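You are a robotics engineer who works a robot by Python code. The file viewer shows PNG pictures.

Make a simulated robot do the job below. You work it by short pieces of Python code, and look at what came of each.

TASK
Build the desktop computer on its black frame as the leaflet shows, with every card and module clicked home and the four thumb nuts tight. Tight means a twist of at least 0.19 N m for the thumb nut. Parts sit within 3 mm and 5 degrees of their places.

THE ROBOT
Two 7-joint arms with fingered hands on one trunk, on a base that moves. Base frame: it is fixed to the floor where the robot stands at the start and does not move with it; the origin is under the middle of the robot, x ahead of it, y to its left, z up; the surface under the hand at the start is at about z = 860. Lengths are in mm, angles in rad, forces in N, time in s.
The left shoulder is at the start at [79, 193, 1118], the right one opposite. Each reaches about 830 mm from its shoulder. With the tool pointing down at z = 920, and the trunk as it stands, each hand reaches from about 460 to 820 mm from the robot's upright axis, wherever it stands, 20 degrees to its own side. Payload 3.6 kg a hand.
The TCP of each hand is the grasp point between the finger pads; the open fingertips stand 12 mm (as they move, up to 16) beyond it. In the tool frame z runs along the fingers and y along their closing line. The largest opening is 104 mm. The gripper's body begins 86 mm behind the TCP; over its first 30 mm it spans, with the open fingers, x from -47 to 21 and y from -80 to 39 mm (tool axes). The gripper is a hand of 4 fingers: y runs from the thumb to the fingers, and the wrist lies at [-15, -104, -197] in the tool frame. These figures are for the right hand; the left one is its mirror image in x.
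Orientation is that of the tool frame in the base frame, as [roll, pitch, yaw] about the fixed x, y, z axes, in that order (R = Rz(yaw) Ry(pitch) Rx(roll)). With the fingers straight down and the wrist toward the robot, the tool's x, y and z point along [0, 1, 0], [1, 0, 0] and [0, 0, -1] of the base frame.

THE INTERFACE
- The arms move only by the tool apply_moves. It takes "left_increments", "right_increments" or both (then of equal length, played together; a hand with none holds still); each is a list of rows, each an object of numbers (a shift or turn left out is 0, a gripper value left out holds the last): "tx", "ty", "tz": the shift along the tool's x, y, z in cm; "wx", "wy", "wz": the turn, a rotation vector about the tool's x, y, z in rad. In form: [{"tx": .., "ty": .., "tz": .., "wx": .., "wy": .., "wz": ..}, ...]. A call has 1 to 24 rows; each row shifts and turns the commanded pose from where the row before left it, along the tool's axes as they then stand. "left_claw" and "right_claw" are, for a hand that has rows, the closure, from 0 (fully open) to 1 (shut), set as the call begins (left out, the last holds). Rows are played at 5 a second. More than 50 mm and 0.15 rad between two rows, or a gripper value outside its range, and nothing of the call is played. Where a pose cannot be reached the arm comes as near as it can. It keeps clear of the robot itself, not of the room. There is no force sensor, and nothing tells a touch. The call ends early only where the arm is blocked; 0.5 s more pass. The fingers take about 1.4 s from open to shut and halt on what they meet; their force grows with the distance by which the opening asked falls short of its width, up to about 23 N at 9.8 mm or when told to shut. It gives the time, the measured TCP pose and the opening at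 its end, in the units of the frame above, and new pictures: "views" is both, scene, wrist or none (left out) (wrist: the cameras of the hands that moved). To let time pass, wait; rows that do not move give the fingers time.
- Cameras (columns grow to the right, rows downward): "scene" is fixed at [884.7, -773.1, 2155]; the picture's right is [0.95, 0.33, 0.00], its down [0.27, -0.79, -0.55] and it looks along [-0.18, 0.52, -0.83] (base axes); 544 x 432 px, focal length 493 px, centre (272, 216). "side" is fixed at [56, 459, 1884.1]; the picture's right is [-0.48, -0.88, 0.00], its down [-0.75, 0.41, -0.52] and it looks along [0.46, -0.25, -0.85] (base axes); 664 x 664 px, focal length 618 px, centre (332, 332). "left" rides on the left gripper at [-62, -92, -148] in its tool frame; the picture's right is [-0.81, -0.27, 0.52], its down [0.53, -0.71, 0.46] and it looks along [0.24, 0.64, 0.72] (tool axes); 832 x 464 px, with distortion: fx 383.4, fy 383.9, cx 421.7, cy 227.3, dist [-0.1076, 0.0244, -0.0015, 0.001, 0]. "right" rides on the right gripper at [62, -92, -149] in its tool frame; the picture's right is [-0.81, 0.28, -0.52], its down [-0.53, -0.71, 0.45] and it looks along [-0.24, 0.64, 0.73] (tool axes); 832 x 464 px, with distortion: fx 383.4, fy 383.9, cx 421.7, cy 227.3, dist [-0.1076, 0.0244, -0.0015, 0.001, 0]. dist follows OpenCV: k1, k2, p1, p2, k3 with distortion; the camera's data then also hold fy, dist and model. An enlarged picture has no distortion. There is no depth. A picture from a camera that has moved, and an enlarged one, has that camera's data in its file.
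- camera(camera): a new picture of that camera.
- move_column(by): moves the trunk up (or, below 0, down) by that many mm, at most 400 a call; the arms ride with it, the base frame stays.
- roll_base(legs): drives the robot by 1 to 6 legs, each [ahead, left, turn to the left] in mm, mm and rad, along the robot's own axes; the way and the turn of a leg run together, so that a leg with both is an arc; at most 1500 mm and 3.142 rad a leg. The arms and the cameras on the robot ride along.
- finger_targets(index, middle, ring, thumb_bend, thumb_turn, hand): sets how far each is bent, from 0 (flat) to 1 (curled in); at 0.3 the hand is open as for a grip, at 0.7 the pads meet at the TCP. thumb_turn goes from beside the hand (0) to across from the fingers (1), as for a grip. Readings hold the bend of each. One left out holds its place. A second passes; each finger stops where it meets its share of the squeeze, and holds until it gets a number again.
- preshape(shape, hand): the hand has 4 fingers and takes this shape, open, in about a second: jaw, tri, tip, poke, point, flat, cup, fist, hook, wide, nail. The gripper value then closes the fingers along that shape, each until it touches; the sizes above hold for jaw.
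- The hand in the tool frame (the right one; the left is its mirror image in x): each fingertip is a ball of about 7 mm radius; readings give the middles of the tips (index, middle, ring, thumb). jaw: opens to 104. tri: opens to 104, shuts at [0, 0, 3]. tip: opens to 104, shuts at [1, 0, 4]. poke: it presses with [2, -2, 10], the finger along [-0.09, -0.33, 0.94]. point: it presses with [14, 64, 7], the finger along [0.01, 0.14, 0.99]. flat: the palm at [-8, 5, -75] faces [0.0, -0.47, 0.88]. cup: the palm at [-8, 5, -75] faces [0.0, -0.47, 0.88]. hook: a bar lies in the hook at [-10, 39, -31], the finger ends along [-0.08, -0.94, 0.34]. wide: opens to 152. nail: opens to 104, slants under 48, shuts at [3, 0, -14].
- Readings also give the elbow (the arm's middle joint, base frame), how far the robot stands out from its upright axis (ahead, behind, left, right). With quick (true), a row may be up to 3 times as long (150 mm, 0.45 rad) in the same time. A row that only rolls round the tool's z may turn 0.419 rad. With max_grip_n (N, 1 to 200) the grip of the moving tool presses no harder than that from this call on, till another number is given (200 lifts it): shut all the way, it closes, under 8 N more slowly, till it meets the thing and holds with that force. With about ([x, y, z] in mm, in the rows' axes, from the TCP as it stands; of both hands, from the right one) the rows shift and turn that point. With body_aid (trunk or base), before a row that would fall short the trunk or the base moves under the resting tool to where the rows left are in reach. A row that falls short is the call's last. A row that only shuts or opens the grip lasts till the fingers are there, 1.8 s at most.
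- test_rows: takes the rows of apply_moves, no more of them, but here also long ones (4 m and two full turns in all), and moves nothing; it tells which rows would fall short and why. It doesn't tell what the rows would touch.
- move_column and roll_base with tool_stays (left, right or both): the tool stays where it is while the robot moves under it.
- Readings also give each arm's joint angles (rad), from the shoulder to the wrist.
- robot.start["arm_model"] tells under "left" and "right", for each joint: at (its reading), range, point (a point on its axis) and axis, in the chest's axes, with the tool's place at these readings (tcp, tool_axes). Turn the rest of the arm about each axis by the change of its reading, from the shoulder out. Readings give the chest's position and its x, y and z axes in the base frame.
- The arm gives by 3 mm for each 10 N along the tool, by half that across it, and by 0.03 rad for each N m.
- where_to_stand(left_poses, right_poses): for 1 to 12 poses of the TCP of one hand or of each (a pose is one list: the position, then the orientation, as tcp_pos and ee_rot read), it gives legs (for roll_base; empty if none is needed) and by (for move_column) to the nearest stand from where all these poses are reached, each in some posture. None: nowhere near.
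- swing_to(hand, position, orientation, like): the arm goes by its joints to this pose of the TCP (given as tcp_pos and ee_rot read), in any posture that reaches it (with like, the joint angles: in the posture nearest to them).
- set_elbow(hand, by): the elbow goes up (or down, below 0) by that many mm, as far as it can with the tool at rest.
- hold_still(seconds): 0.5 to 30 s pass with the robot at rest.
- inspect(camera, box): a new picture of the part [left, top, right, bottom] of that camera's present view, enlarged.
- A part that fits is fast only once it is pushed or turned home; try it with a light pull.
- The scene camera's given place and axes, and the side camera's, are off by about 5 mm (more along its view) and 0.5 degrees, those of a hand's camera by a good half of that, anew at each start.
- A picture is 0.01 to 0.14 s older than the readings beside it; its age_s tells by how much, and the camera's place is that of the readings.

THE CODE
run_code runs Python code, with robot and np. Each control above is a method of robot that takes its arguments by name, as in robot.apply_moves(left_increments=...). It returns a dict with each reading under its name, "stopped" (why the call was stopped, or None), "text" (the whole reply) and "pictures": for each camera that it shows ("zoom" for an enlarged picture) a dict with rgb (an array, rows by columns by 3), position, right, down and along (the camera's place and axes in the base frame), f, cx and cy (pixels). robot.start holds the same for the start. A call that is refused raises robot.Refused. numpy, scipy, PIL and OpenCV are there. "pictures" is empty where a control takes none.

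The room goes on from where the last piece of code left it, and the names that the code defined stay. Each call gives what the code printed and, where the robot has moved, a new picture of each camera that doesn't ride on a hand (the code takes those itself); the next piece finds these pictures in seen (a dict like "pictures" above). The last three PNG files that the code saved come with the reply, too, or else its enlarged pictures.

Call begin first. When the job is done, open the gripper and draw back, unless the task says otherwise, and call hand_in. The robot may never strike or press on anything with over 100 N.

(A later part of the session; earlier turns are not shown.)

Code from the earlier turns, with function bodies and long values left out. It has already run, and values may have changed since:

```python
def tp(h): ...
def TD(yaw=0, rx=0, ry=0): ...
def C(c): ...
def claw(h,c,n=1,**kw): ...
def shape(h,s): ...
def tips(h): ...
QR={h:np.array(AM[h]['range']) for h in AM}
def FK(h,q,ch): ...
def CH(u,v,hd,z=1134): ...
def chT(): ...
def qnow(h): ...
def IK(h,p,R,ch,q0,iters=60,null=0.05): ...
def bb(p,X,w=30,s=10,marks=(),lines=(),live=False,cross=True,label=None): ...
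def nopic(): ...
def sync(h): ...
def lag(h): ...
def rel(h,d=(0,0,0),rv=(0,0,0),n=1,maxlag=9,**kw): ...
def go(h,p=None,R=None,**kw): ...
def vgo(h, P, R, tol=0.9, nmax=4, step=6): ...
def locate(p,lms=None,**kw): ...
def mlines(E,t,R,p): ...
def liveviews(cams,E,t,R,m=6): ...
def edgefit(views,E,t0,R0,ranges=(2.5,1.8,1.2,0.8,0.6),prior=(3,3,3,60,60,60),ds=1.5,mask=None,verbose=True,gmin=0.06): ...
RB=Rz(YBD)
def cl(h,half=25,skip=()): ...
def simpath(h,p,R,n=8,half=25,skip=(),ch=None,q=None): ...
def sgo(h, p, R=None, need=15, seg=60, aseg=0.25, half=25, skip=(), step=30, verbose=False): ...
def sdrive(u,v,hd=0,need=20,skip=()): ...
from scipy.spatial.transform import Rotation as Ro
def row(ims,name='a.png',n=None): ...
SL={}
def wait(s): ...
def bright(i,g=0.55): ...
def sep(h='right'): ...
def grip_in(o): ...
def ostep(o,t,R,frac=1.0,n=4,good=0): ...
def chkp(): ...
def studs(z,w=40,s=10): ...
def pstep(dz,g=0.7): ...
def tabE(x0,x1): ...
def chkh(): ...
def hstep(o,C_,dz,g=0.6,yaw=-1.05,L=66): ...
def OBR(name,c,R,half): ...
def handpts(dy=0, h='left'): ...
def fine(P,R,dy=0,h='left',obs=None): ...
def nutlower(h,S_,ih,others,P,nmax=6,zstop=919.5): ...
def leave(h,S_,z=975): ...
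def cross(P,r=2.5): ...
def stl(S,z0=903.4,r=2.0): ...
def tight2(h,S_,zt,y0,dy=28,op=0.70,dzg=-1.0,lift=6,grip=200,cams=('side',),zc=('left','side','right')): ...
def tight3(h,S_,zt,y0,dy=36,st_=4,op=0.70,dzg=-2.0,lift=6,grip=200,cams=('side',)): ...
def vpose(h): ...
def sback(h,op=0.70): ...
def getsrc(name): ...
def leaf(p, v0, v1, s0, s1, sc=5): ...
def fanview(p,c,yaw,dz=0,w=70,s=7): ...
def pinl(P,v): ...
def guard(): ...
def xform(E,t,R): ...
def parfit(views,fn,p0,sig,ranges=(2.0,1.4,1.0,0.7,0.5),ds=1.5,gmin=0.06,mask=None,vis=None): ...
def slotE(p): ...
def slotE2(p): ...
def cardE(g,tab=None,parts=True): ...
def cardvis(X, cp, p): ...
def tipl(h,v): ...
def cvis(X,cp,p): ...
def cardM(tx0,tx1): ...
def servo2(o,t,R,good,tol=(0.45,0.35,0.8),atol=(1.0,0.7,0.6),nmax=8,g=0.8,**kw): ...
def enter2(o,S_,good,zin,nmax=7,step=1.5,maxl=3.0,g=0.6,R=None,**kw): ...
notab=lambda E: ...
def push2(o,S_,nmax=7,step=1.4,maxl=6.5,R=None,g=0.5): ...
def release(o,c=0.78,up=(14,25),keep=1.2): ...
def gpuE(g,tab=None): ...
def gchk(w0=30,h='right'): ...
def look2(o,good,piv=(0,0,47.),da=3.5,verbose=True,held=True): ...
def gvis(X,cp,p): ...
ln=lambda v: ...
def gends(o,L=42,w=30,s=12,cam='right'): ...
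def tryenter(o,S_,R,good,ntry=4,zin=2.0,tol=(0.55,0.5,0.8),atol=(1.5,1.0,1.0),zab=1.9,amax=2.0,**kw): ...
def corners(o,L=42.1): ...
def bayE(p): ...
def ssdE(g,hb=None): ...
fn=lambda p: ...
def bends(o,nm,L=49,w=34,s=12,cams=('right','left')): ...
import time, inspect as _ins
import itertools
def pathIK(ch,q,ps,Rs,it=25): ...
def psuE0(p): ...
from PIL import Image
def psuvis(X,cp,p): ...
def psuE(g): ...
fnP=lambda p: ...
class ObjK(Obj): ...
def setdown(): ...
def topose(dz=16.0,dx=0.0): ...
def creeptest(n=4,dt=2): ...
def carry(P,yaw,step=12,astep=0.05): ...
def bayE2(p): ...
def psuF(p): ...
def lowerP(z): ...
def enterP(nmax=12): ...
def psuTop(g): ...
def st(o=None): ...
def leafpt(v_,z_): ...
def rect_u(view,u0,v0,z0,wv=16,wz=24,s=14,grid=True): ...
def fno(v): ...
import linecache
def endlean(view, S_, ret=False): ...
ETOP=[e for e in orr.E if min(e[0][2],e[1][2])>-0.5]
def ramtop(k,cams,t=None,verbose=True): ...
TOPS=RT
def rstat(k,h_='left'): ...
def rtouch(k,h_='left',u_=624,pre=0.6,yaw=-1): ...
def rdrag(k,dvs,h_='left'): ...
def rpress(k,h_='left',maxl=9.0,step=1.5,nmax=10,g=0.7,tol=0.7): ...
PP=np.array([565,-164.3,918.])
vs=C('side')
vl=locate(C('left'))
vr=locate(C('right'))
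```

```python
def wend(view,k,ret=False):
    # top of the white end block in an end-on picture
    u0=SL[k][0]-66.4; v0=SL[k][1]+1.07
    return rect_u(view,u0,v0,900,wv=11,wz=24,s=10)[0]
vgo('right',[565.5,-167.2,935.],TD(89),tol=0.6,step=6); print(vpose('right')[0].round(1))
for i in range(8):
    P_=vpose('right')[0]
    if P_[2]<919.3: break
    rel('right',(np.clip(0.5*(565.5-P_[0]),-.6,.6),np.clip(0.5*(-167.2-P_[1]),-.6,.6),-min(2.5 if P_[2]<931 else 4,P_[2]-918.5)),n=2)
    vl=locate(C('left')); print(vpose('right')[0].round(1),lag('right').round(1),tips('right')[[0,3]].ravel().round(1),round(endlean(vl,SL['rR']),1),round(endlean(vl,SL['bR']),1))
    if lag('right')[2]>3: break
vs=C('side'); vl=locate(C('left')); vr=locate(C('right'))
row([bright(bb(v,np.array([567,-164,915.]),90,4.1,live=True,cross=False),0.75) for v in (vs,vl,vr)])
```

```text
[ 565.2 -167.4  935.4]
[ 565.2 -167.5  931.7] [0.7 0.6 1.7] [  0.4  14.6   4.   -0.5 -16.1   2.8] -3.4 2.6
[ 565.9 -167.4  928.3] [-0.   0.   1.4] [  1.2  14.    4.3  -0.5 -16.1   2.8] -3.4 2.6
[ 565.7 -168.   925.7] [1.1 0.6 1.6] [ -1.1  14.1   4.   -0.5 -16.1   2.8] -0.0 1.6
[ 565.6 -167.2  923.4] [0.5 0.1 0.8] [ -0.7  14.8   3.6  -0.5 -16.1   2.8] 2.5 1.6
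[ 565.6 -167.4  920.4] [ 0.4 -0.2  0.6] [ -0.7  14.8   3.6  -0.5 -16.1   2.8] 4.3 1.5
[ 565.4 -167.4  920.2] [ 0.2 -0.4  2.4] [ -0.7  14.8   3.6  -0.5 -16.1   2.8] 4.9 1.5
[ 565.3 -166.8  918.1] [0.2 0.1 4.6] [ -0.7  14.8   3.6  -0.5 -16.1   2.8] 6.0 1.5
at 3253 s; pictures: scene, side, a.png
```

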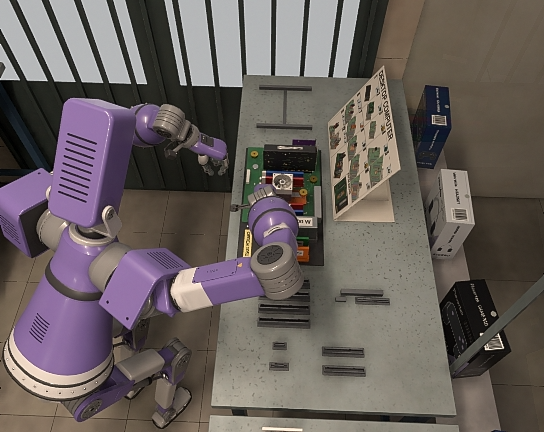

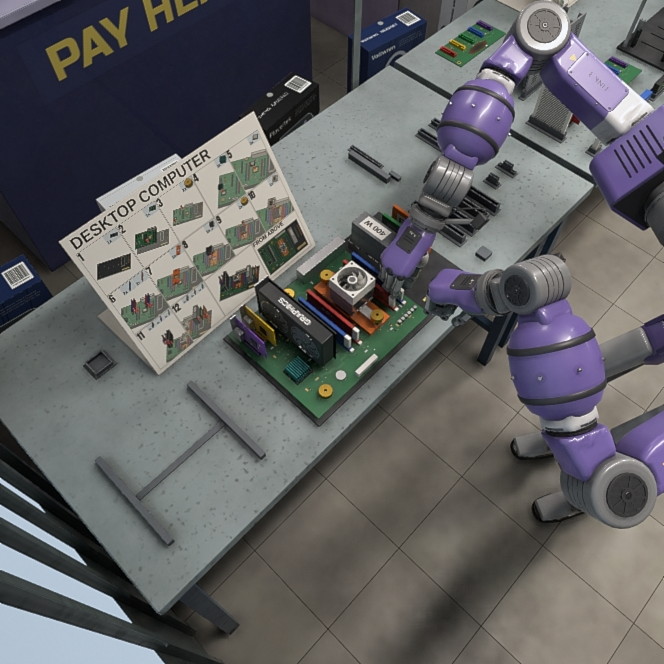

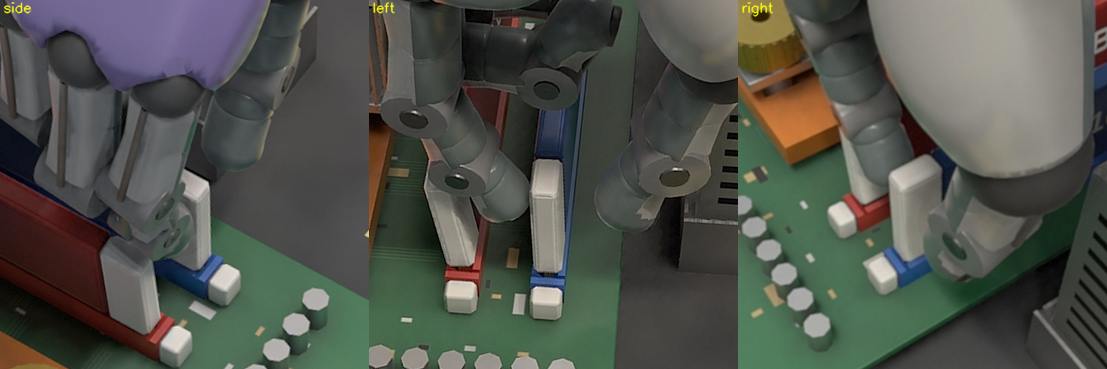

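```python
def rs2():
    vl=locate(C('left')); print(vpose('right')[0].round(1),lag('right').round(1),tips('right')[[0,3]].ravel().round(1),'rR',round(endlean(vl,SL['rR']),1),'bR',round(endlean(vl,SL['bR']),1)); return vl
rel('right',(0,-0.8,4.2),n=2); vl=rs2()
vl=rs2(); ref=wend(vl,'bR')
claw('right',1.0,n=10,max_grip_n=2); vl=rs2()
wait(1.5); vl=rs2(); im1=wend(vl,'bR')
vr=locate(C('right'))
Image.fromarray(np.hstack([ref,im1])).save('b.png')
row([bright(bb(v,np.array([567,-164,915.]),90,4.1,live=True,cross=False),0.75) for v in (vl,vr)])
```

```text
[ 565.1 -166.2  921.6] [0.4 2.2 0.6] [  0.5  16.4   4.2  -0.5 -16.1   2.8] rR 6.0 bR 1.6
[ 565.1 -166.2  921.5] [0.4 2.2 0.6] [  0.5  16.4   4.2  -0.5 -16.1   2.8] rR 6.0 bR 1.6
[ 565.1 -165.9  921.5] [0.5 2.5 0.6] [ 2.1 10.5  4.2  0.2 -8.3  2.6] rR 6.0 bR -0.0
[ 565.1 -166.   921.5] [0.5 2.5 0.6] [ 2.1 10.5  4.2  0.2 -8.3  2.6] rR 6.0 bR -0.0
at 3258 s; pictures: scene, side, b.png, a.png
```

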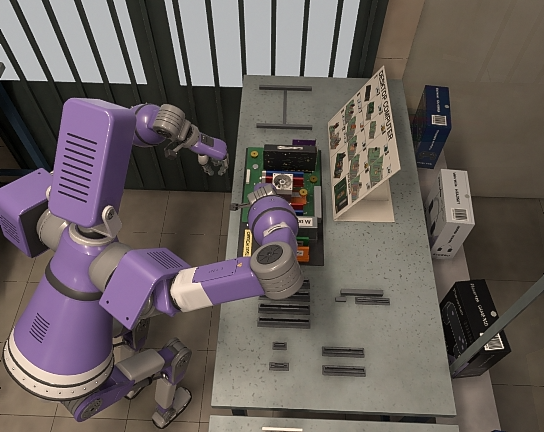

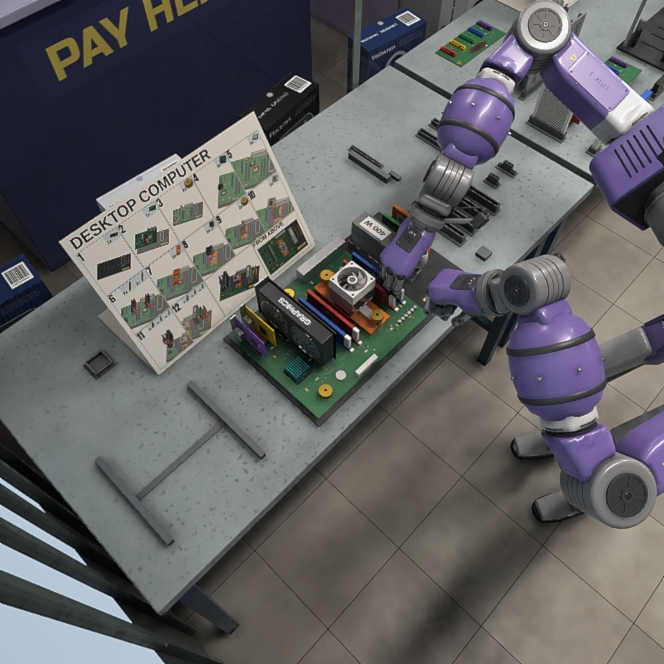

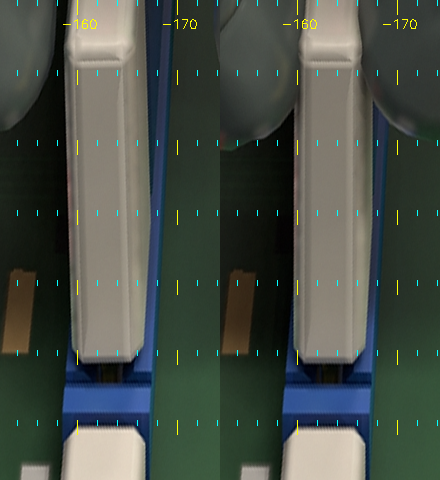

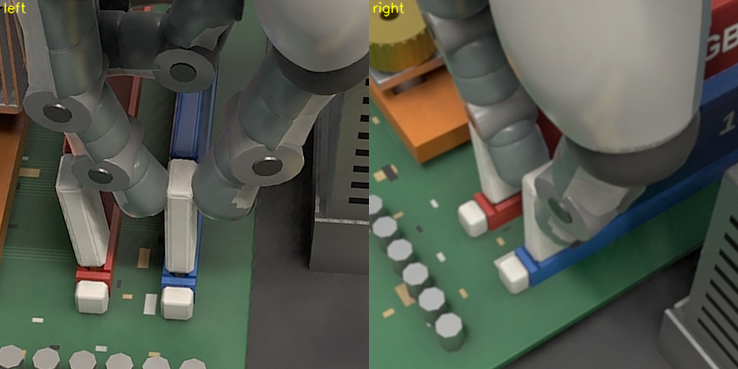

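```python
def wz(view,k):
    # height of the white block's lower edge, from the end-on picture
    im,raw,vv,zz=rect_u(view,SL[k][0]-66.4,SL[k][1]+1.07,893,wv=6,wz=9,s=14,grid=False)
    g=np.log(raw[:,np.abs(vv-vv.mean())<1.5].astype(float).mean((1,2))+12); d=g[:-4]-g[4:]; z_=(zz[:-4]+zz[4:])/2; m=z_>886.8
    return round(float(z_[m][d[m].argmax()]),2)
def rs3():
    vl=rs2(); print('      white bottom z',wz(vl,'bR')); return vl
rs3()
rel('right',(0,0.3,-2.0),n=2); vl=rs3(); ims=[wend(vl,'bR')]; z0=wz(vl,'bR')
for i in range(8):
    rel('right',(0,0,1.0),n=1); vl=rs3()
    if i in (2,4): ims.append(wend(vl,'bR'))
    if wz(vl,'bR')-z0>0.8 or vpose('right')[0][2]>924.5: break
ims.append(wend(vl,'bR')); Image.fromarray(np.hstack(ims)).save('a.png')
```

```text
[ 565.1 -166.   921.5] [0.5 2.5 0.6] [ 2.1 10.5  4.2  0.2 -8.3  2.6] rR 6.0 bR -0.0
      white bottom z 887.61
[ 565.1 -166.1  920.6] [-0.3  1.8  3.3] [ 2.1 10.5  4.2  0.2 -8.3  2.6] rR 6.0 bR -1.1
      white bottom z 887.61
[ 565.  -166.3  921. ] [-0.3  1.7  2.7] [ 2.1 10.5  4.2  0.2 -8.3  2.6] rR 6.0 bR -1.1
      white bottom z 887.61
[ 565.  -166.2  921. ] [-0.4  1.7  1.7] [ 2.1 10.5  4.2  0.2 -8.3  2.6] rR 6.0 bR -1.1
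      white bottom z 887.61
[ 565.  -166.3  921.6] [0.1 1.7 0.6] [ 2.1 10.5  4.2  0.2 -8.3  2.6] rR 6.0 bR -1.1
      white bottom z 887.54
[ 565.1 -166.2  921.9] [ 0.1  1.7 -0.2] [ 2.1 10.5  4.2  0.2 -8.3  2.6] rR 6.0 bR -1.1
      white bottom z 887.61
[ 565.2 -166.3  922.9] [-0.5  0.5 -0.1] [ 2.1 10.5  4.2  0.2 -8.3  2.6] rR 6.0 bR -1.1
      white bottom z 887.61
[ 565.3 -166.2  924.1] [1.1 1.1 0.6] [ 2.1 10.5  4.2  0.2 -8.3  2.6] rR 6.0 bR -1.0
      white bottom z 887.61
[ 565.3 -166.2  924.4] [ 1.1  1.1 -0.1] [ 2.1 10.5  4.2  0.2 -8.3  2.6] rR 6.0 bR -1.0
      white bottom z 887.61
[ 565.3 -166.   927.8] [-0.5  1.2  1.1] [ 0.6  9.2  4.8  0.  -7.1  3.1] rR 6.0 bR -1.1
      white bottom z 887.61
at 3262 s; pictures: scene, side, a.png
```

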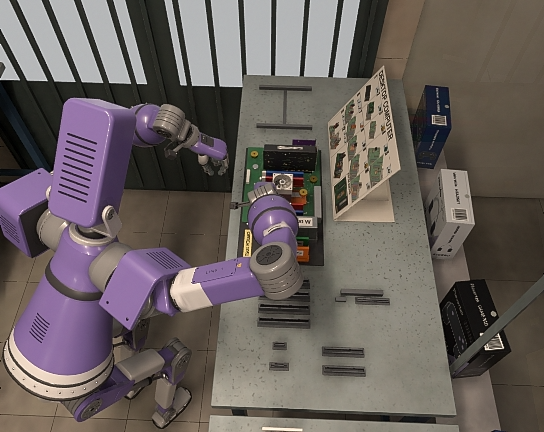

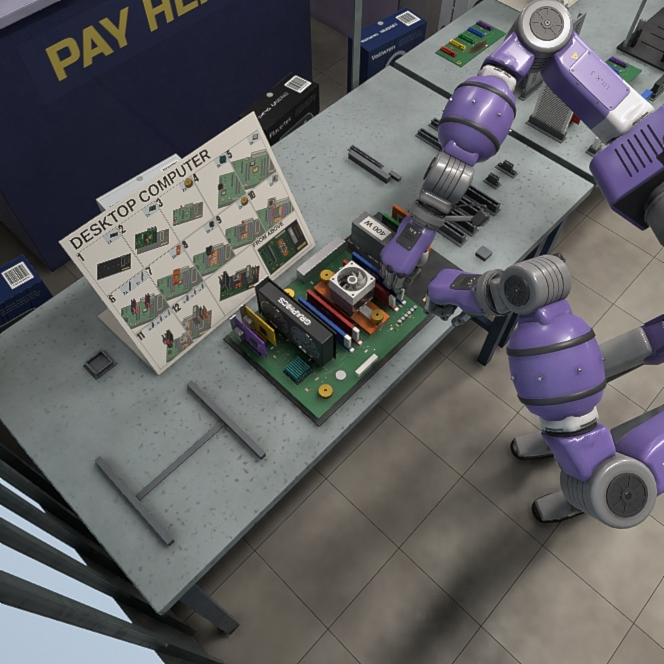

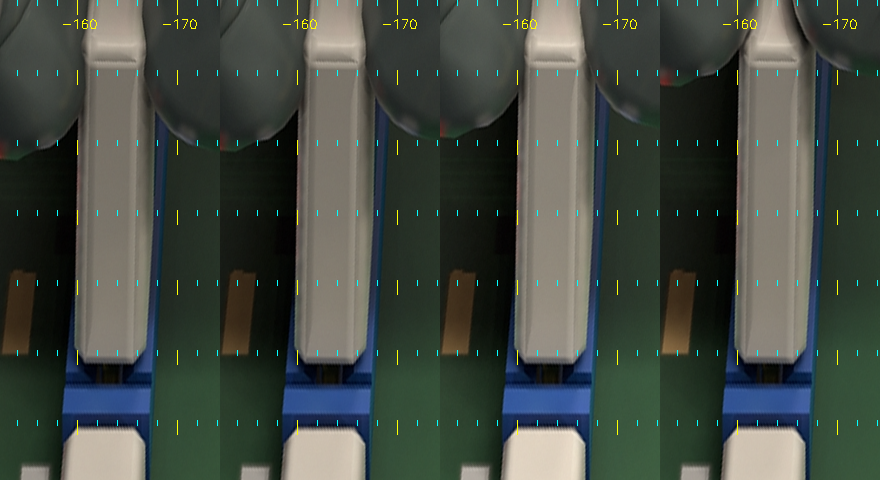

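```python
rel('right',(0,0,8),n=2); claw('right',0.9,n=4,max_grip_n=15); sync('right'); go('right',np.array([565,-166,1010.]),TD(89),step=15)
vl=locate(C('left')); im=rect_u(vl,560.5,-152,900,wv=24,wz=24,s=10)[0]; Image.fromarray(im).save('a.png')
q_=qnow('right')
for P_,y_ in (((580,-250,1040),89),((600,-230,1040),45),((624,-160,1030),-1),((624,-140,1000),-1),((624,-140,933),-1)):
    out,q_=simpath('right',np.array(P_,float),TD(y_),q=q_); print(P_,y_,min((round(o[0]),o[1]) for o in out),max(round(o[3]) for o in out),min(round(o[4],2) for o in out),q_.round(2))
print(FK('right',q_,chT())[2].round(0)); print(FK('left',qnow('left'),chT())[2].round(0))
```

```text
(580, -250, 1040) 89 (49, 'hsink') 0 0.36 [-0.01  1.93  0.8   2.1   1.84 -0.96  0.17]
(600, -230, 1040) 45 (90, 'parts') 0 0.34 [ 0.02  2.17  0.74  2.16  1.44 -1.12  1.26]
(624, -160, 1030) -1 (72, 'hsink') 3 0.0 [-0.34  2.56  0.97  1.74  1.5  -1.55  1.95]
(624, -140, 1000) -1 (36, 'hsink') 3 0.0 [-0.53  2.56  1.13  1.69  1.37 -1.63  1.97]
(624, -140, 933) -1 (6, 'hsink') 0 0.01 [-0.68  2.55  1.13  1.72  1.24 -1.58  2.06]
[[ 267. -501. 1121.]
 [ 321. -542. 1121.]
 [ 407. -514. 1147.]
 [ 599. -422. 1202.]
 [ 591. -327. 1184.]
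 [ 519. -153. 1130.]
 [ 552. -154. 1086.]]
[[  67. -353. 1121.]
 [  12. -312. 1121.]
 [  31. -223. 1100.]
 [ 100.  -16. 1066.]
 [ 182.  -27. 1117.]
 [ 325. -103. 1227.]
 [ 358. -100. 1183.]]
at 3266 s; pictures: scene, side, a.png
```

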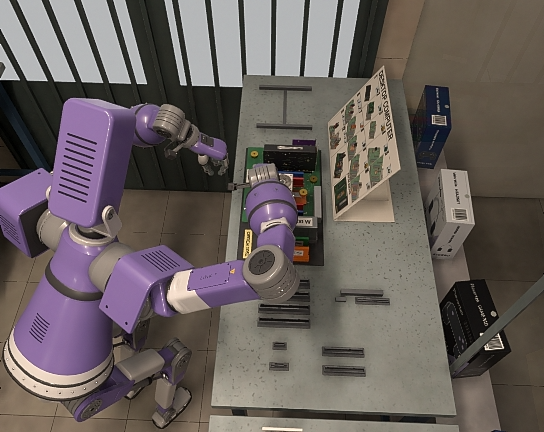

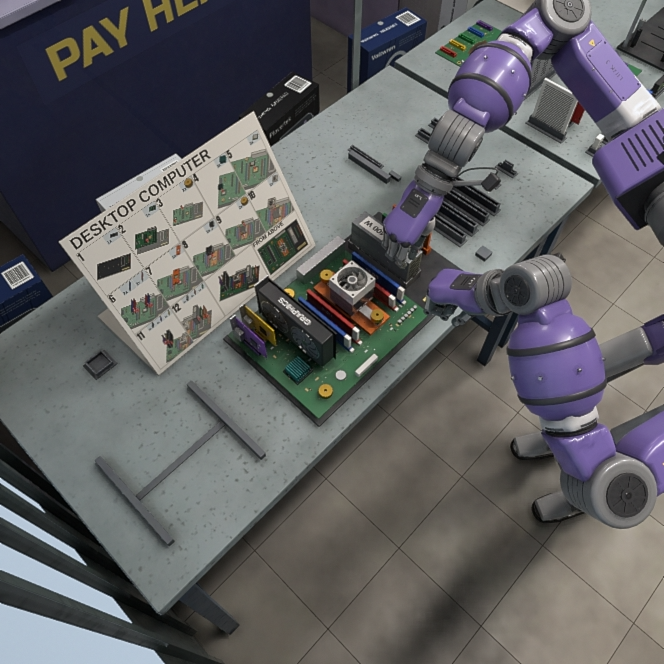

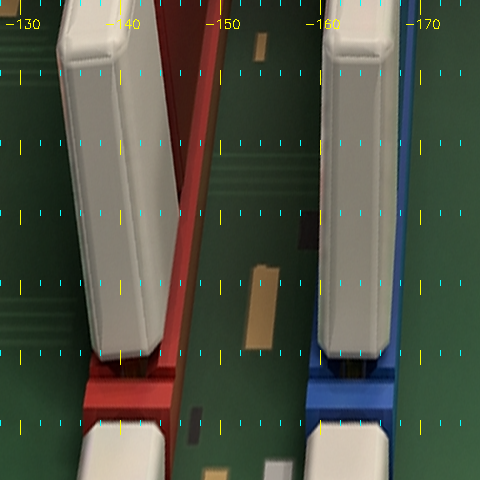

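```python
print(QR['right'].round(2).tolist())
q0_=np.array([-0.5,2.3,1.0,1.8,1.3,-1.4,1.9]); res=[]
for u_,v_,hd_ in itertools.product((80,140,200),(-400,-320,-240,-160),(10,25,40,55)):
    for zc in (1133,1220):
        ch=CH(u_,v_,hd_,zc); q1,e1,m1,_=IK('right',np.array([624,-140,933.]),TD(-1),ch,q0_,40)
        if e1<1 and m1>0.2:
            q2,e2,m2,_=IK('right',np.array([624,-140,1010.]),TD(-1),ch,q1,25)
            if e2<1 and m2>0.12: print(u_,v_,hd_,zc,round(m1,2),round(m2,2),q1.round(2))
nopic()
```

```text
[[-1.15, 2.97], [-0.4, 2.57], [-2.57, 2.57], [0.03, 2.51], [-2.86, 2.86], [-2.01, 2.01], [-3.0, 3.0]]
80 -400 55 1133 0.31 0.29 [-0.43  2.26  0.84  2.    1.21 -1.47  2.06]
80 -400 55 1220 0.22 0.26 [-0.77  2.34  0.78  1.89  1.07 -1.32  2.18]
80 -320 55 1133 0.27 0.32 [-0.21  2.01  0.64  2.24  1.12 -1.51  2.02]
80 -320 55 1220 0.38 0.34 [-0.6   2.12  0.59  2.13  0.95 -1.33  2.2 ]
80 -240 40 1133 0.26 0.3 [-0.34  2.15  0.79  2.25  1.11 -1.42  1.96]
80 -240 40 1220 0.31 0.33 [-0.69  2.25  0.71  2.14  0.9  -1.28  2.13]
80 -240 55 1220 0.2 0.16 [-0.4   1.75  0.44  2.31  0.77 -1.44  2.02]
80 -160 25 1133 0.29 0.32 [-0.46  2.25  0.93  2.22  1.08 -1.34  1.83]
80 -160 25 1220 0.22 0.27 [-0.77  2.35  0.81  2.11  0.86 -1.2   1.99]
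80 -160 40 1220 0.22 0.18 [-0.51  1.96  0.5   2.29  0.77 -1.27  2.  ]
140 -400 55 1133 0.24 0.23 [-0.44  2.33  0.9   2.15  1.26 -1.56  2.24]
140 -320 55 1220 0.23 0.18 [-0.65  2.2   0.66  2.29  0.96 -1.45  2.39]
140 -160 25 1220 0.2 0.16 [-0.79  2.36  0.83  2.31  0.82 -1.35  2.16]
at 3266 s; pictures: none, as the robot has not moved
```

```python
print(sgo('right',[580,-260,1050],TD(89)))
r=sdrive(80,-385,55)
print(tp('left')[0].round(0),tp('right')[0].round(0), cl('right'), cl('left'))
print(sgo('right',[590,-200,1050],TD(45)), qnow('right').round(2))
print(sgo('right',[620,-150,1030],TD(-1)), qnow('right').round(2))
TOPS['rR']=np.array([626.5,SL['rR'][1]+4.0,918.6])
print(sgo('right',[624,-141,1000],TD(-1),need=8))
vgo('right',[624,-140,965.],TD(-1),tol=1.0,step=10)
t,V=ramtop('rR',('right','scene','side'),t=TOPS['rR']); TOPS['rR']=t
vs=C('side'); vl=locate(C('left')); vr=locate(C('right')); vc=C('scene')
row([bright(bb(v,np.array([620,-140,945.]),130,2.2,live=True,lines=mlines(ETOP,t,RB,v),cross=False),0.75) for v in (vs,vc,vl,vr)])
```

```text
(100, 'parts', 27)
base (array([  78.092, -389.074]), np.float64(54.88023154064072)) None
[ 382.    0. 1030.] [ 536. -146. 1050.] (84, 'hsink', 27) (139, 'board', 27)
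(96, 'hsink', 27) [ 0.29  1.83  0.62  2.24  1.44 -1.31  1.  ]
(68, 'hsink', 27) [-0.04  2.33  0.66  2.01  1.48 -1.45  1.92]
(38, 'hsink', 27)
rR top [ 626.36 -138.01  919.18] dv 4.39 [-0.   -0.02 -0.93] 323
at 3281 s; pictures: scene, side, a.png
```

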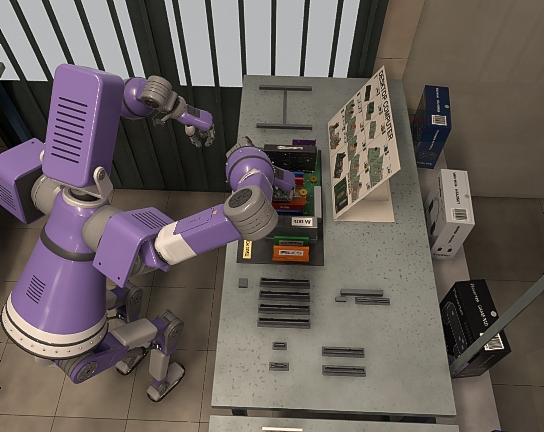

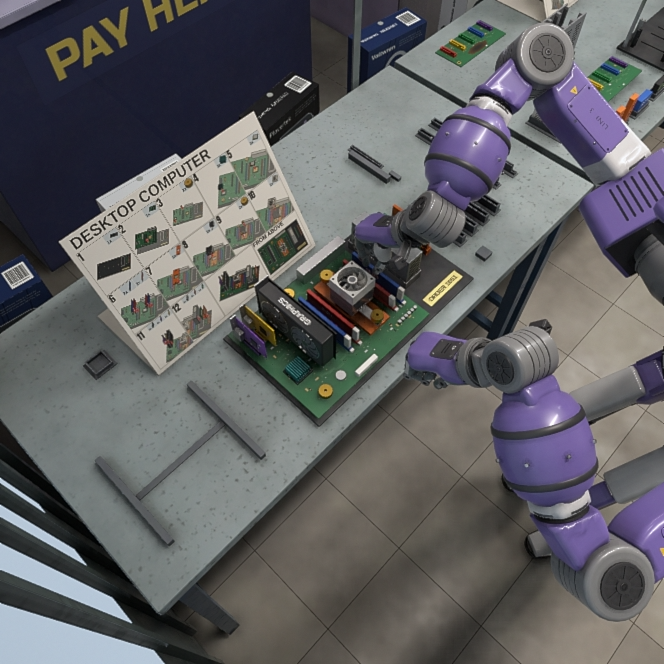

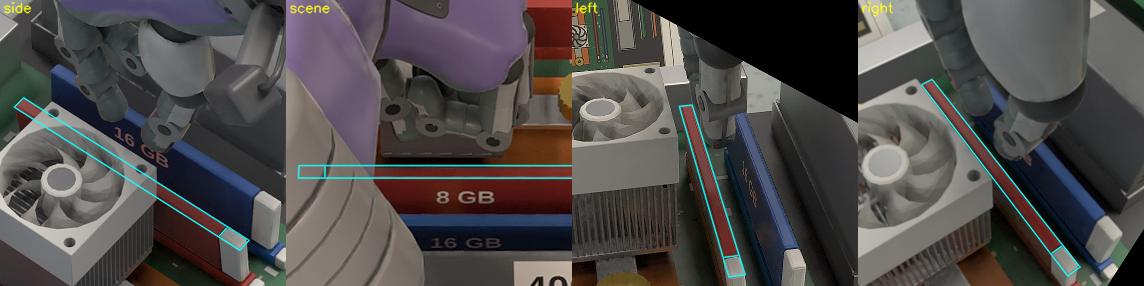

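```python
h_='right'
go(h_,np.array([624,-139.0,948.]),TD(-1),step=8)
vgo(h_,[624,-138.6,935.5],TD(-1),tol=0.6); rstat('rR',h_)
for i in range(6):
    rel(h_,(0,0,-1.5),n=1); rstat('rR',h_)
    if lag(h_)[2]>2.0: break
rpress('rR',h_,maxl=8.0,step=1.8,nmax=14,tol=0.8)
vl=locate(C('left')); print({k:round(endlean(vl,SL[k]),2) for k in ('rR','bR')})
row([bright(bb(v,np.array([600,-145,925.]),110,3.2,live=True,cross=False),0.75) for v in (C('side'),vl,locate(C('right')))])
```

```text
rR top dv 4.37 z 919.21 | tcp dv 3.58 z 935.5 lag [0. 0. 0.] tips x [ 1.1 -0.1]
rR top dv 4.37 z 919.22 | tcp dv 3.47 z 933.2 lag [-0.6  1.9 -2. ] tips x [ 1.1 -0.1]
rR top dv 4.38 z 919.19 | tcp dv 3.57 z 932.6 lag [-0.6  2.  -1. ] tips x [ 1.1 -0.1]
rR top dv 4.36 z 919.14 | tcp dv 3.71 z 932.8 lag [-0.   0.6  2.1] tips x [ 1.1 -0.1]
rR top dv 4.32 z 919.17 | tcp dv 3.63 z 932.4 lag [0.1 1.5 1.8] tips x [ 1.1 -0.7]
rR top dv 3.16 z 919.16 | tcp dv 2.36 z 932.5 lag [-1.   2.   1.3] tips x [ 1.1 -0.5]
rR top dv 1.55 z 919.09 | tcp dv 0.67 z 932.6 lag [1.6 1.  1.5] tips x [1.1 0.3]
rR top dv 1.70 z 919.79 | tcp dv -1.28 z 933.5 lag [-0.5 -0.3  2.1] tips x [ 1.1 -0.8]
rR top dv 1.40 z 920.18 | tcp dv -1.40 z 933.2 lag [-0.4  0.6  2. ] tips x [ 1.1 -0.1]
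rR top dv 1.02 z 920.98 | tcp dv -2.51 z 933.3 lag [-0.1  0.3  3.1] tips x [ 1.1 -0.1]
rR top dv -0.48 z 922.40 | tcp dv -3.24 z 932.9 lag [0.9 1.5 2.6] tips x [1.1 0.5]
rR top dv -0.89 z 922.07 | tcp dv -3.45 z 932.7 lag [0.5 0.9 4.3] tips x [1.1 0.8]
rR top dv -0.80 z 921.77 | tcp dv -2.33 z 932.7 lag [-0.3  1.6  4.8] tips x [1.1 0.8]
rR top dv -1.36 z 920.71 | tcp dv -1.01 z 932.8 lag [-0.2  1.3  5.7] tips x [1.1 0.8]
rR top dv -0.80 z 920.75 | tcp dv -0.42 z 932.7 lag [0.2 0.6 5.4] tips x [1.1 0.8]
rR top dv -0.16 z 920.56 | tcp dv 0.16 z 932.6 lag [-0.1  0.6  5.5] tips x [ 1.1 -0.1]
rR top dv 0.12 z 920.51 | tcp dv 0.38 z 932.4 lag [-1.1  0.7  6.7] tips x [ 1.1 -0.1]
rR top dv 0.48 z 921.46 | tcp dv 1.21 z 932.5 lag [1.  1.5 9.8] tips x [ 0.8 -0.1]
{'rR': np.float64(3.3), 'bR': np.float64(-0.9)}
at 3294 s; pictures: scene, side, a.png
```

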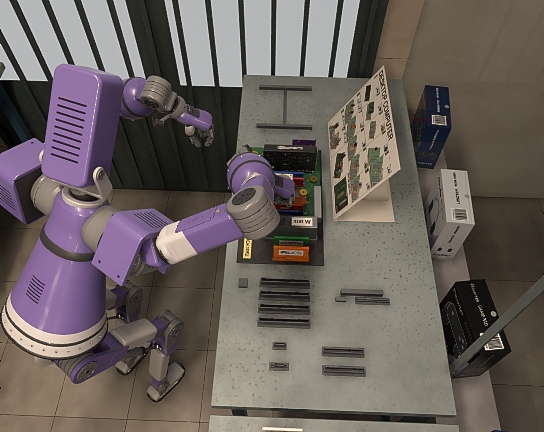

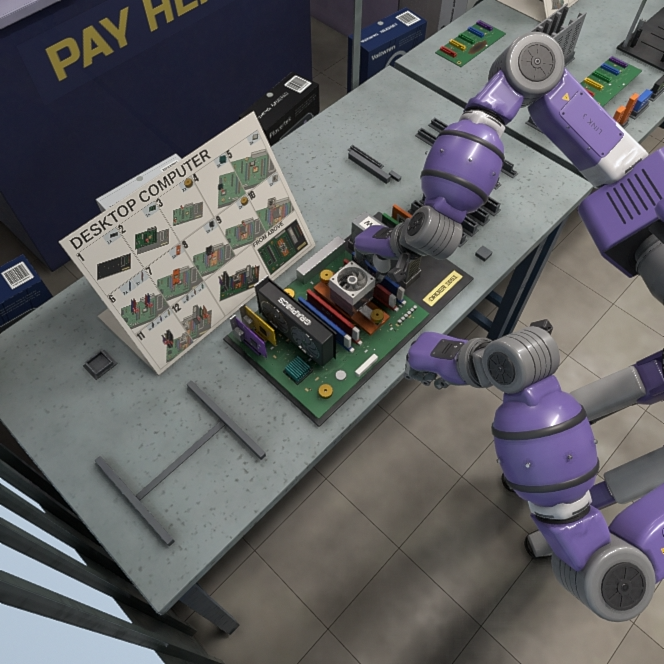

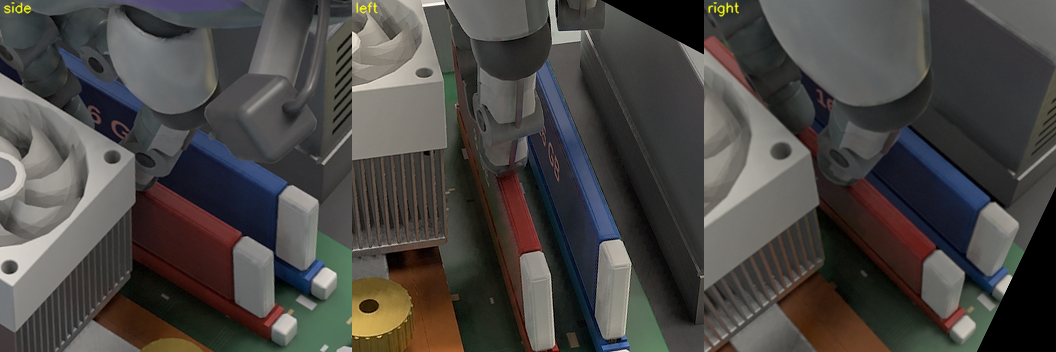

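```python
def es(k,h_='right'):
    vl=locate(C('left')); a=endlean(vl,SL[k]); print(k,'lean %.2f'%a,'wz',wz(vl,k),'tcp',(vpose(h_)[0]-[0,SL[k][1],0]).round(1),'lag',lag(h_).round(1)); return a
a=es('rR')
for i in range(5):
    if abs(a)<0.7: break
    rel(h_,(0,np.clip(-0.55*a*0.67,-1.2,1.2),0.4),n=2,maxlag=16); a=es('rR')
for i in range(8):
    L=lag(h_)[2]
    if L<0.8: break
    rel(h_,(0,np.clip(-0.5*a*0.67,-.8,.8),min(2.5,L) if abs(a)<1.5 or L>3 else 0),n=2,maxlag=16); a=es('rR')
rel(h_,(0,0,4),n=2); sync(h_); a=es('rR')
nopic()
```

```text
rR lean 3.30 wz 887.75 tcp [624.4   1.2 932.5] lag [1.  1.5 9.8]
rR lean 2.20 wz 887.68 tcp [623.2   0.5 932.6] lag [-1.6  2.3  8.4]
rR lean 1.05 wz 887.68 tcp [623.   -0.2 932.6] lag [-0.8  2.9  9.1]
rR lean 1.05 wz 887.68 tcp [624.9  -0.6 932.6] lag [1.  3.3 8.2]
rR lean -0.00 wz 887.68 tcp [624.2  -1.1 932.6] lag [0.5 2.8 7.8]
rR lean -0.00 wz 887.68 tcp [623.8  -2.1 931.9] lag [0.7 1.5 4. ]
rR lean -0.65 wz 887.68 tcp [622.5  -2.4 932.5] lag [-1.6  1.3  3.2]
rR lean -0.45 wz 887.68 tcp [623.   -2.3 933.5] lag [-0.9  1.1  1.5]
rR lean -0.45 wz 887.68 tcp [623.1  -2.4 933.8] lag [-0.7  0.9  0.4]
rR lean -0.45 wz 887.75 tcp [624.3  -2.3 937.1] lag [0. 0. 0.]
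at 3302 s; pictures: scene, side
```

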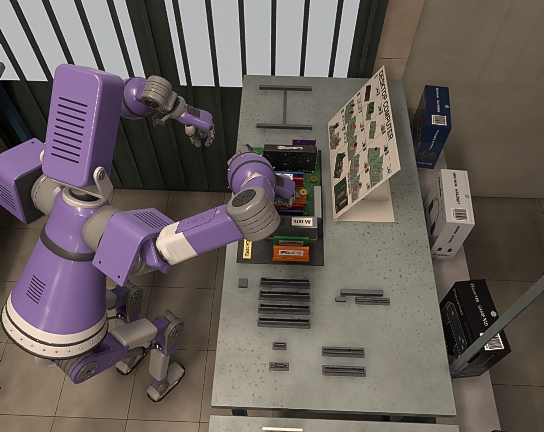

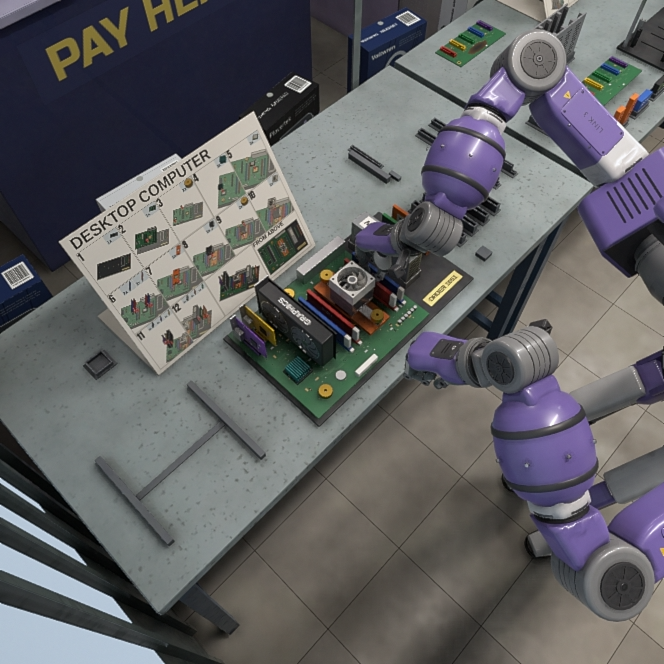

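```python
rel(h_,(0,0,25),n=3); sync(h_); go(h_,np.array([624,-145,1030.]),TD(-1),step=20)
print(sgo('right',[590,-230,1060],TD(45))); print(sgo('right',[500,-380,1070],TD(70)))
print(sgo('left',[450,60,1030],TD(5)))
vl=locate(C('left')); vs=C('side')
print({k:(round(endlean(vl,SL[k]),2),wz(vl,k)) for k in SL}); print({k:round(endlean(vs,SL[k]),2) for k in SL})
ims=[rect_u(vl,561.5,c_,900,wv=24,wz=24,s=10)[0] for c_ in (-26,-152)]; Image.fromarray(np.hstack(ims)).save('b.png')
for n in ['op','oh','of','ot','oy','opu','og','oo','ogr','ops']:
    o=globals()[n]; t0,R0=o.t.copy(),o.R.copy()
    try:
        V=liveviews(('side','scene','left'),o.E,t0,R0,m=12)
        t,R,inl=edgefit(V,o.E,t0,R0,ranges=o.ranges,prior=o.prior,mask=o.mask,verbose=False)
        print(n,t.round(1),'d',(t-t0).round(2),'rpy',Ro.from_matrix(R).as_euler('xyz',degrees=True).round(2),inl)
    except Exception as e: print(n,'err',e)
Image.fromarray(vl['rgb']).save('a.png')
```

```text
(108, 'parts', 27)
(95, 'cards', 5)
(82, 'gpu', 27)
{'bL': (np.float64(1.05), 887.68), 'rL': (np.float64(3.7), 887.68), 'rR': (np.float64(-0.55), 887.39), 'bR': (np.float64(-0.9), 887.46)}
{'bL': np.float64(-3.25), 'rL': np.float64(-2.4), 'rR': np.float64(-0.5), 'bR': np.float64(-0.95)}
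op [627.8 -90.3 891.7] d [ 0.28  0.09 -0.66] rpy [-0.14  0.03 -0.99] 784
oh [627.5 -90.  903. ] d [ 0.22  0.56 -0.67] rpy [ 0.71 -0.43 -0.98] 621
of [627.3 -90.2 967.4] d [ 0.18  0.01 -0.17] rpy [ 0.13 -0.17 -1.01] 997
ot [600.6  84.1 879.9] d [ 0.07 -0.04  0.01] rpy [ 0.29  0.39 -1.44] 176
oy [705.2  75.8 880.3] d [-0.19  0.24  0.1 ] rpy [ 0.54  0.   -0.95] 472
opu [699.1 104.5 880.1] d [ 0.21 -0.07 -0.14] rpy [ 0.27  0.13 -1.69] 599
og [680.   19.3 879.5] d [0.22 0.19 0.27] rpy [ 0.33 -0.13 -0.68] 1161
oo [ 655.2 -302.2  867.7] d [-0.34  0.18  0.36] rpy [ 0.11 -0.01 -1.04] 568
ogr [ 656.  -272.6  867.6] d [-0.14 -2.01  0.14] rpy [-1.89 -0.01 -0.87] 505
ops [ 656.4 -222.5  868. ] d [ 0.41 -0.56  0.05] rpy [-0.34 -0.19 -0.82] 777
at 3312 s; pictures: scene, side, b.png, a.png
```

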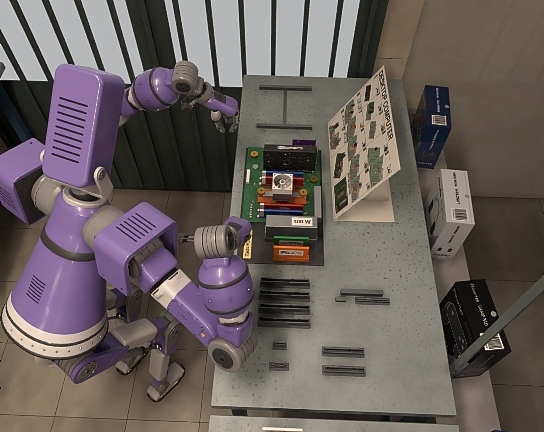

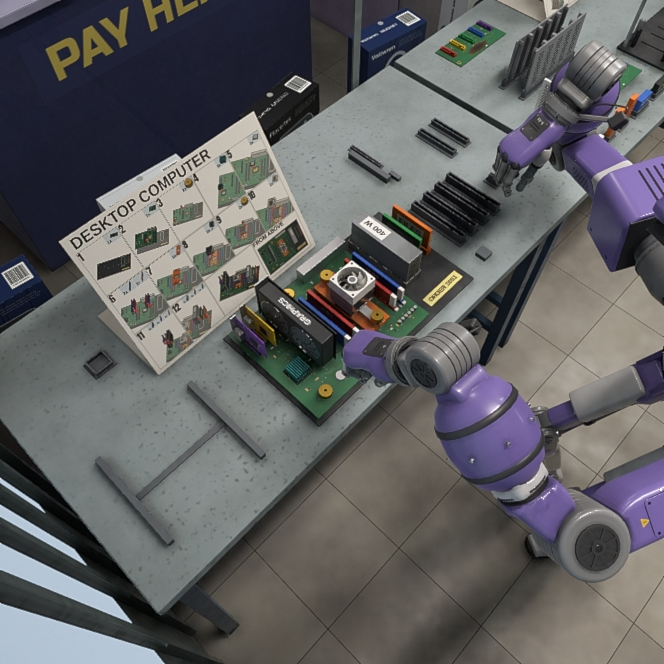

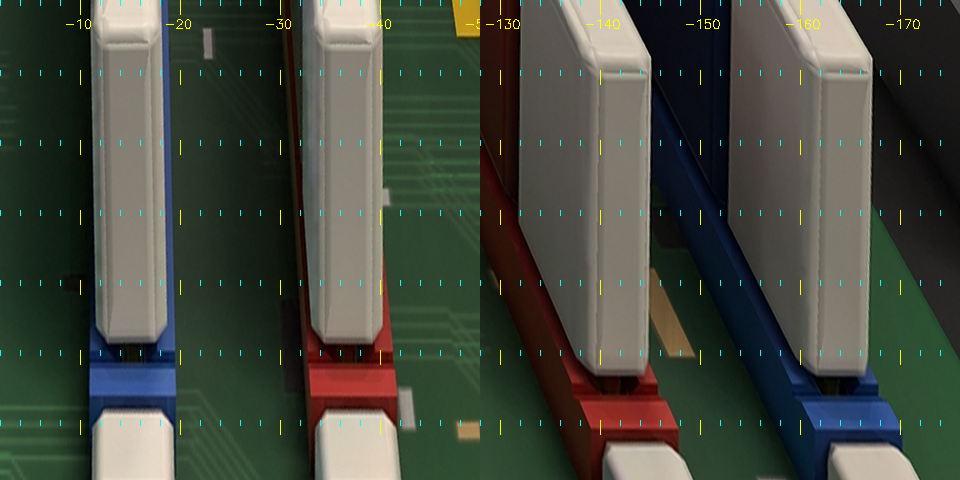

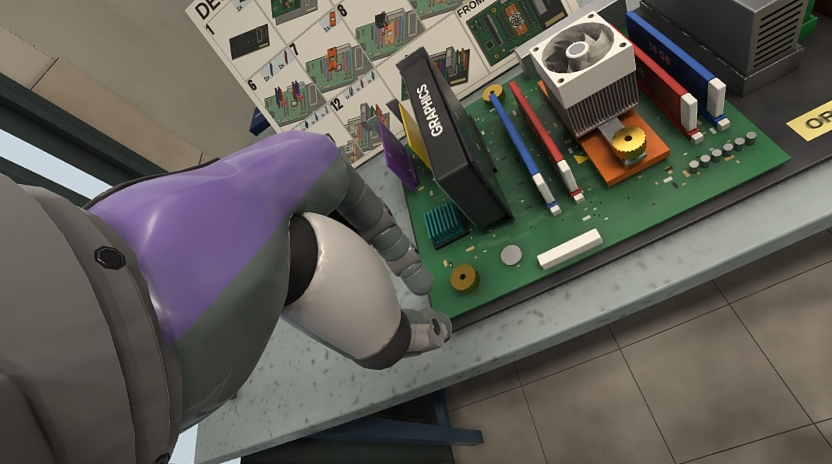

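```python
print(sgo('right',[470,-330,1040],TD(20)), qnow('right').round(2))
for n in ['oo','ogr','ops']:
    o=globals()[n]; t0,R0=o.t.copy(),o.R.copy()
    V=liveviews(('right','scene','side'),o.E,t0,R0,m=12)
    t,R,inl=edgefit(V,o.E,t0,R0,ranges=o.ranges,prior=o.prior,mask=o.mask,verbose=False)
    print(n,t.round(1),'d',(t-t0).round(2),'rpy',Ro.from_matrix(R).as_euler('xyz',degrees=True).round(2),inl)
vr=locate(C('right'))
im=rect_u(vr,606.3,-285,903,wv=34,wz=42,s=7)[0]; Image.fromarray(im).save('b.png')
Image.fromarray(vr['rgb']).save('a.png')
```

```text
Traceback (most recent call last):
  File "code437", line 1, in <module>
    print(sgo('right',[470,-330,1040],TD(20)), qnow('right').round(2))
          ~~~^^^^^^^^^^^^^^^^^^^^^^^^^^^^^^^^
  File "code89", line 18, in sgo
    go(h,p1,R1,step=step,astep=0.1)
    ~~^^^^^^^^^^^^^^^^^^^^^^^^^^^^^
  File "code44", line 29, in go
    r=_go(h,p,R,**kw); sync(h); return r
  File "code13", line 21, in go
    raise RuntimeError('unreachable: '+t)
RuntimeError: unreachable: right hand would fall short: row 2, 3 (row 2: joint 4, 6 at its end (1 is at the shoulder); short by 6.0 mm and 0.052 rad; the last pose is in reach with the trunk moved by -50.0 mm; with body_aid the robot looks for a place from which the rows are in reach)
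right fingertips at the last pose, as now bent (base frame): [[584.0, -184.0, 1056.0], [589.0, -200.0, 1108.0], [604.0, -208.0, 1116.0], [578.0, -208.0, 1058.0]]
at 3312 s; pictures: scene, side
```

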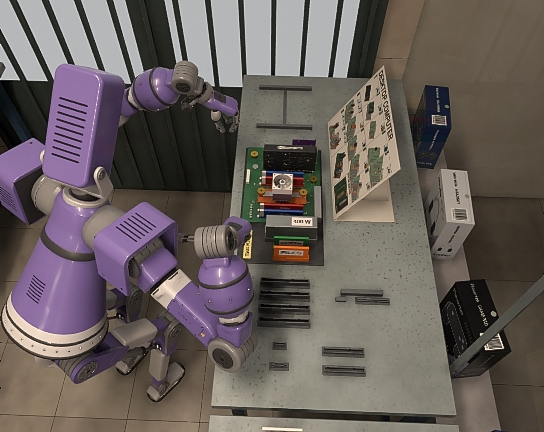

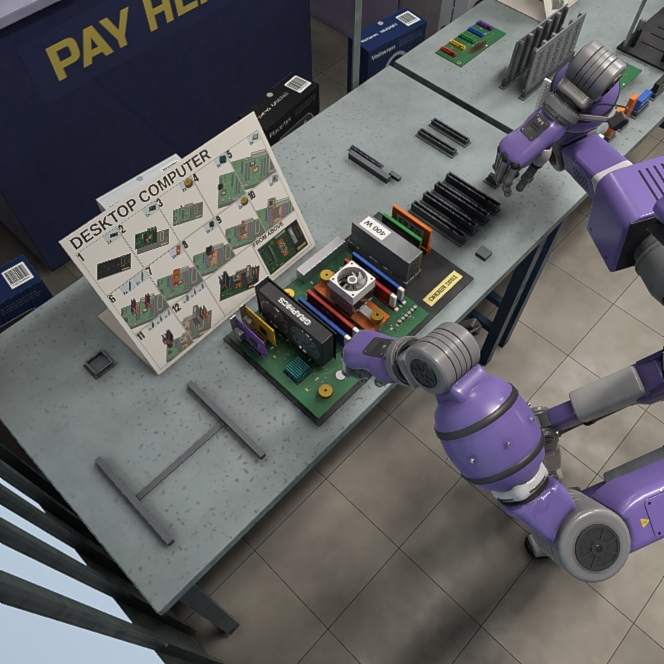

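```python
out,q_=simpath('left',np.array([460,-180,1030.]),TD(0)); print([(round(o[0]),o[1],round(o[3]),round(o[4],2)) for o in out],q_.round(2))
if max(o[3] for o in out)<1: print(sgo('left',[460,-180,1030],TD(0)))
for n in ['oo','ogr','ops']:
    o=globals()[n]; t0,R0=o.t.copy(),o.R.copy()
    V=liveviews(('left','scene','side'),o.E,t0,R0,m=12)
    t,R,inl=edgefit(V,o.E,t0,R0,ranges=o.ranges,prior=o.prior,mask=o.mask,verbose=False)
    print(n,t.round(1),'d',(t-t0).round(2),'rpy',Ro.from_matrix(R).as_euler('xyz',degrees=True).round(2),inl)
vl=locate(C('left'))
im=rect_u(vl,606.3,-285,903,wv=34,wz=42,s=7)[0]; Image.fromarray(im).save('b.png')
Image.fromarray(vl['rgb']).save('a.png')
```

```text
[(80, 'gpu', 0, np.float64(0.5)), (80, 'gpu', 0, np.float64(0.49)), (85, 'hsink', 0, np.float64(0.48)), (79, 'hsink', 0, np.float64(0.47)), (78, 'hsink', 0, np.float64(0.47)), (77, 'hsink', 0, np.float64(0.46)), (81, 'hsink', 0, np.float64(0.46)), (94, 'hsink', 0, np.float64(0.4))] [ 2.05 -0.   -1.17  1.87  1.13 -1.55  0.81]
(96, 'hsink', 27)
oo [ 655.2 -302.1  867.7] d [-0.32  0.27  0.35] rpy [ 0.22 -0.03 -1.02] 902
ogr [ 655.9 -270.3  867.6] d [-0.25  0.36  0.19] rpy [ 0.12 -0.07 -0.84] 708
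ops [ 656.4 -222.   868. ] d [ 0.37 -0.09  0.03] rpy [-0.08 -0.32 -0.9 ] 921
at 3316 s; pictures: scene, side, b.png, a.png
```

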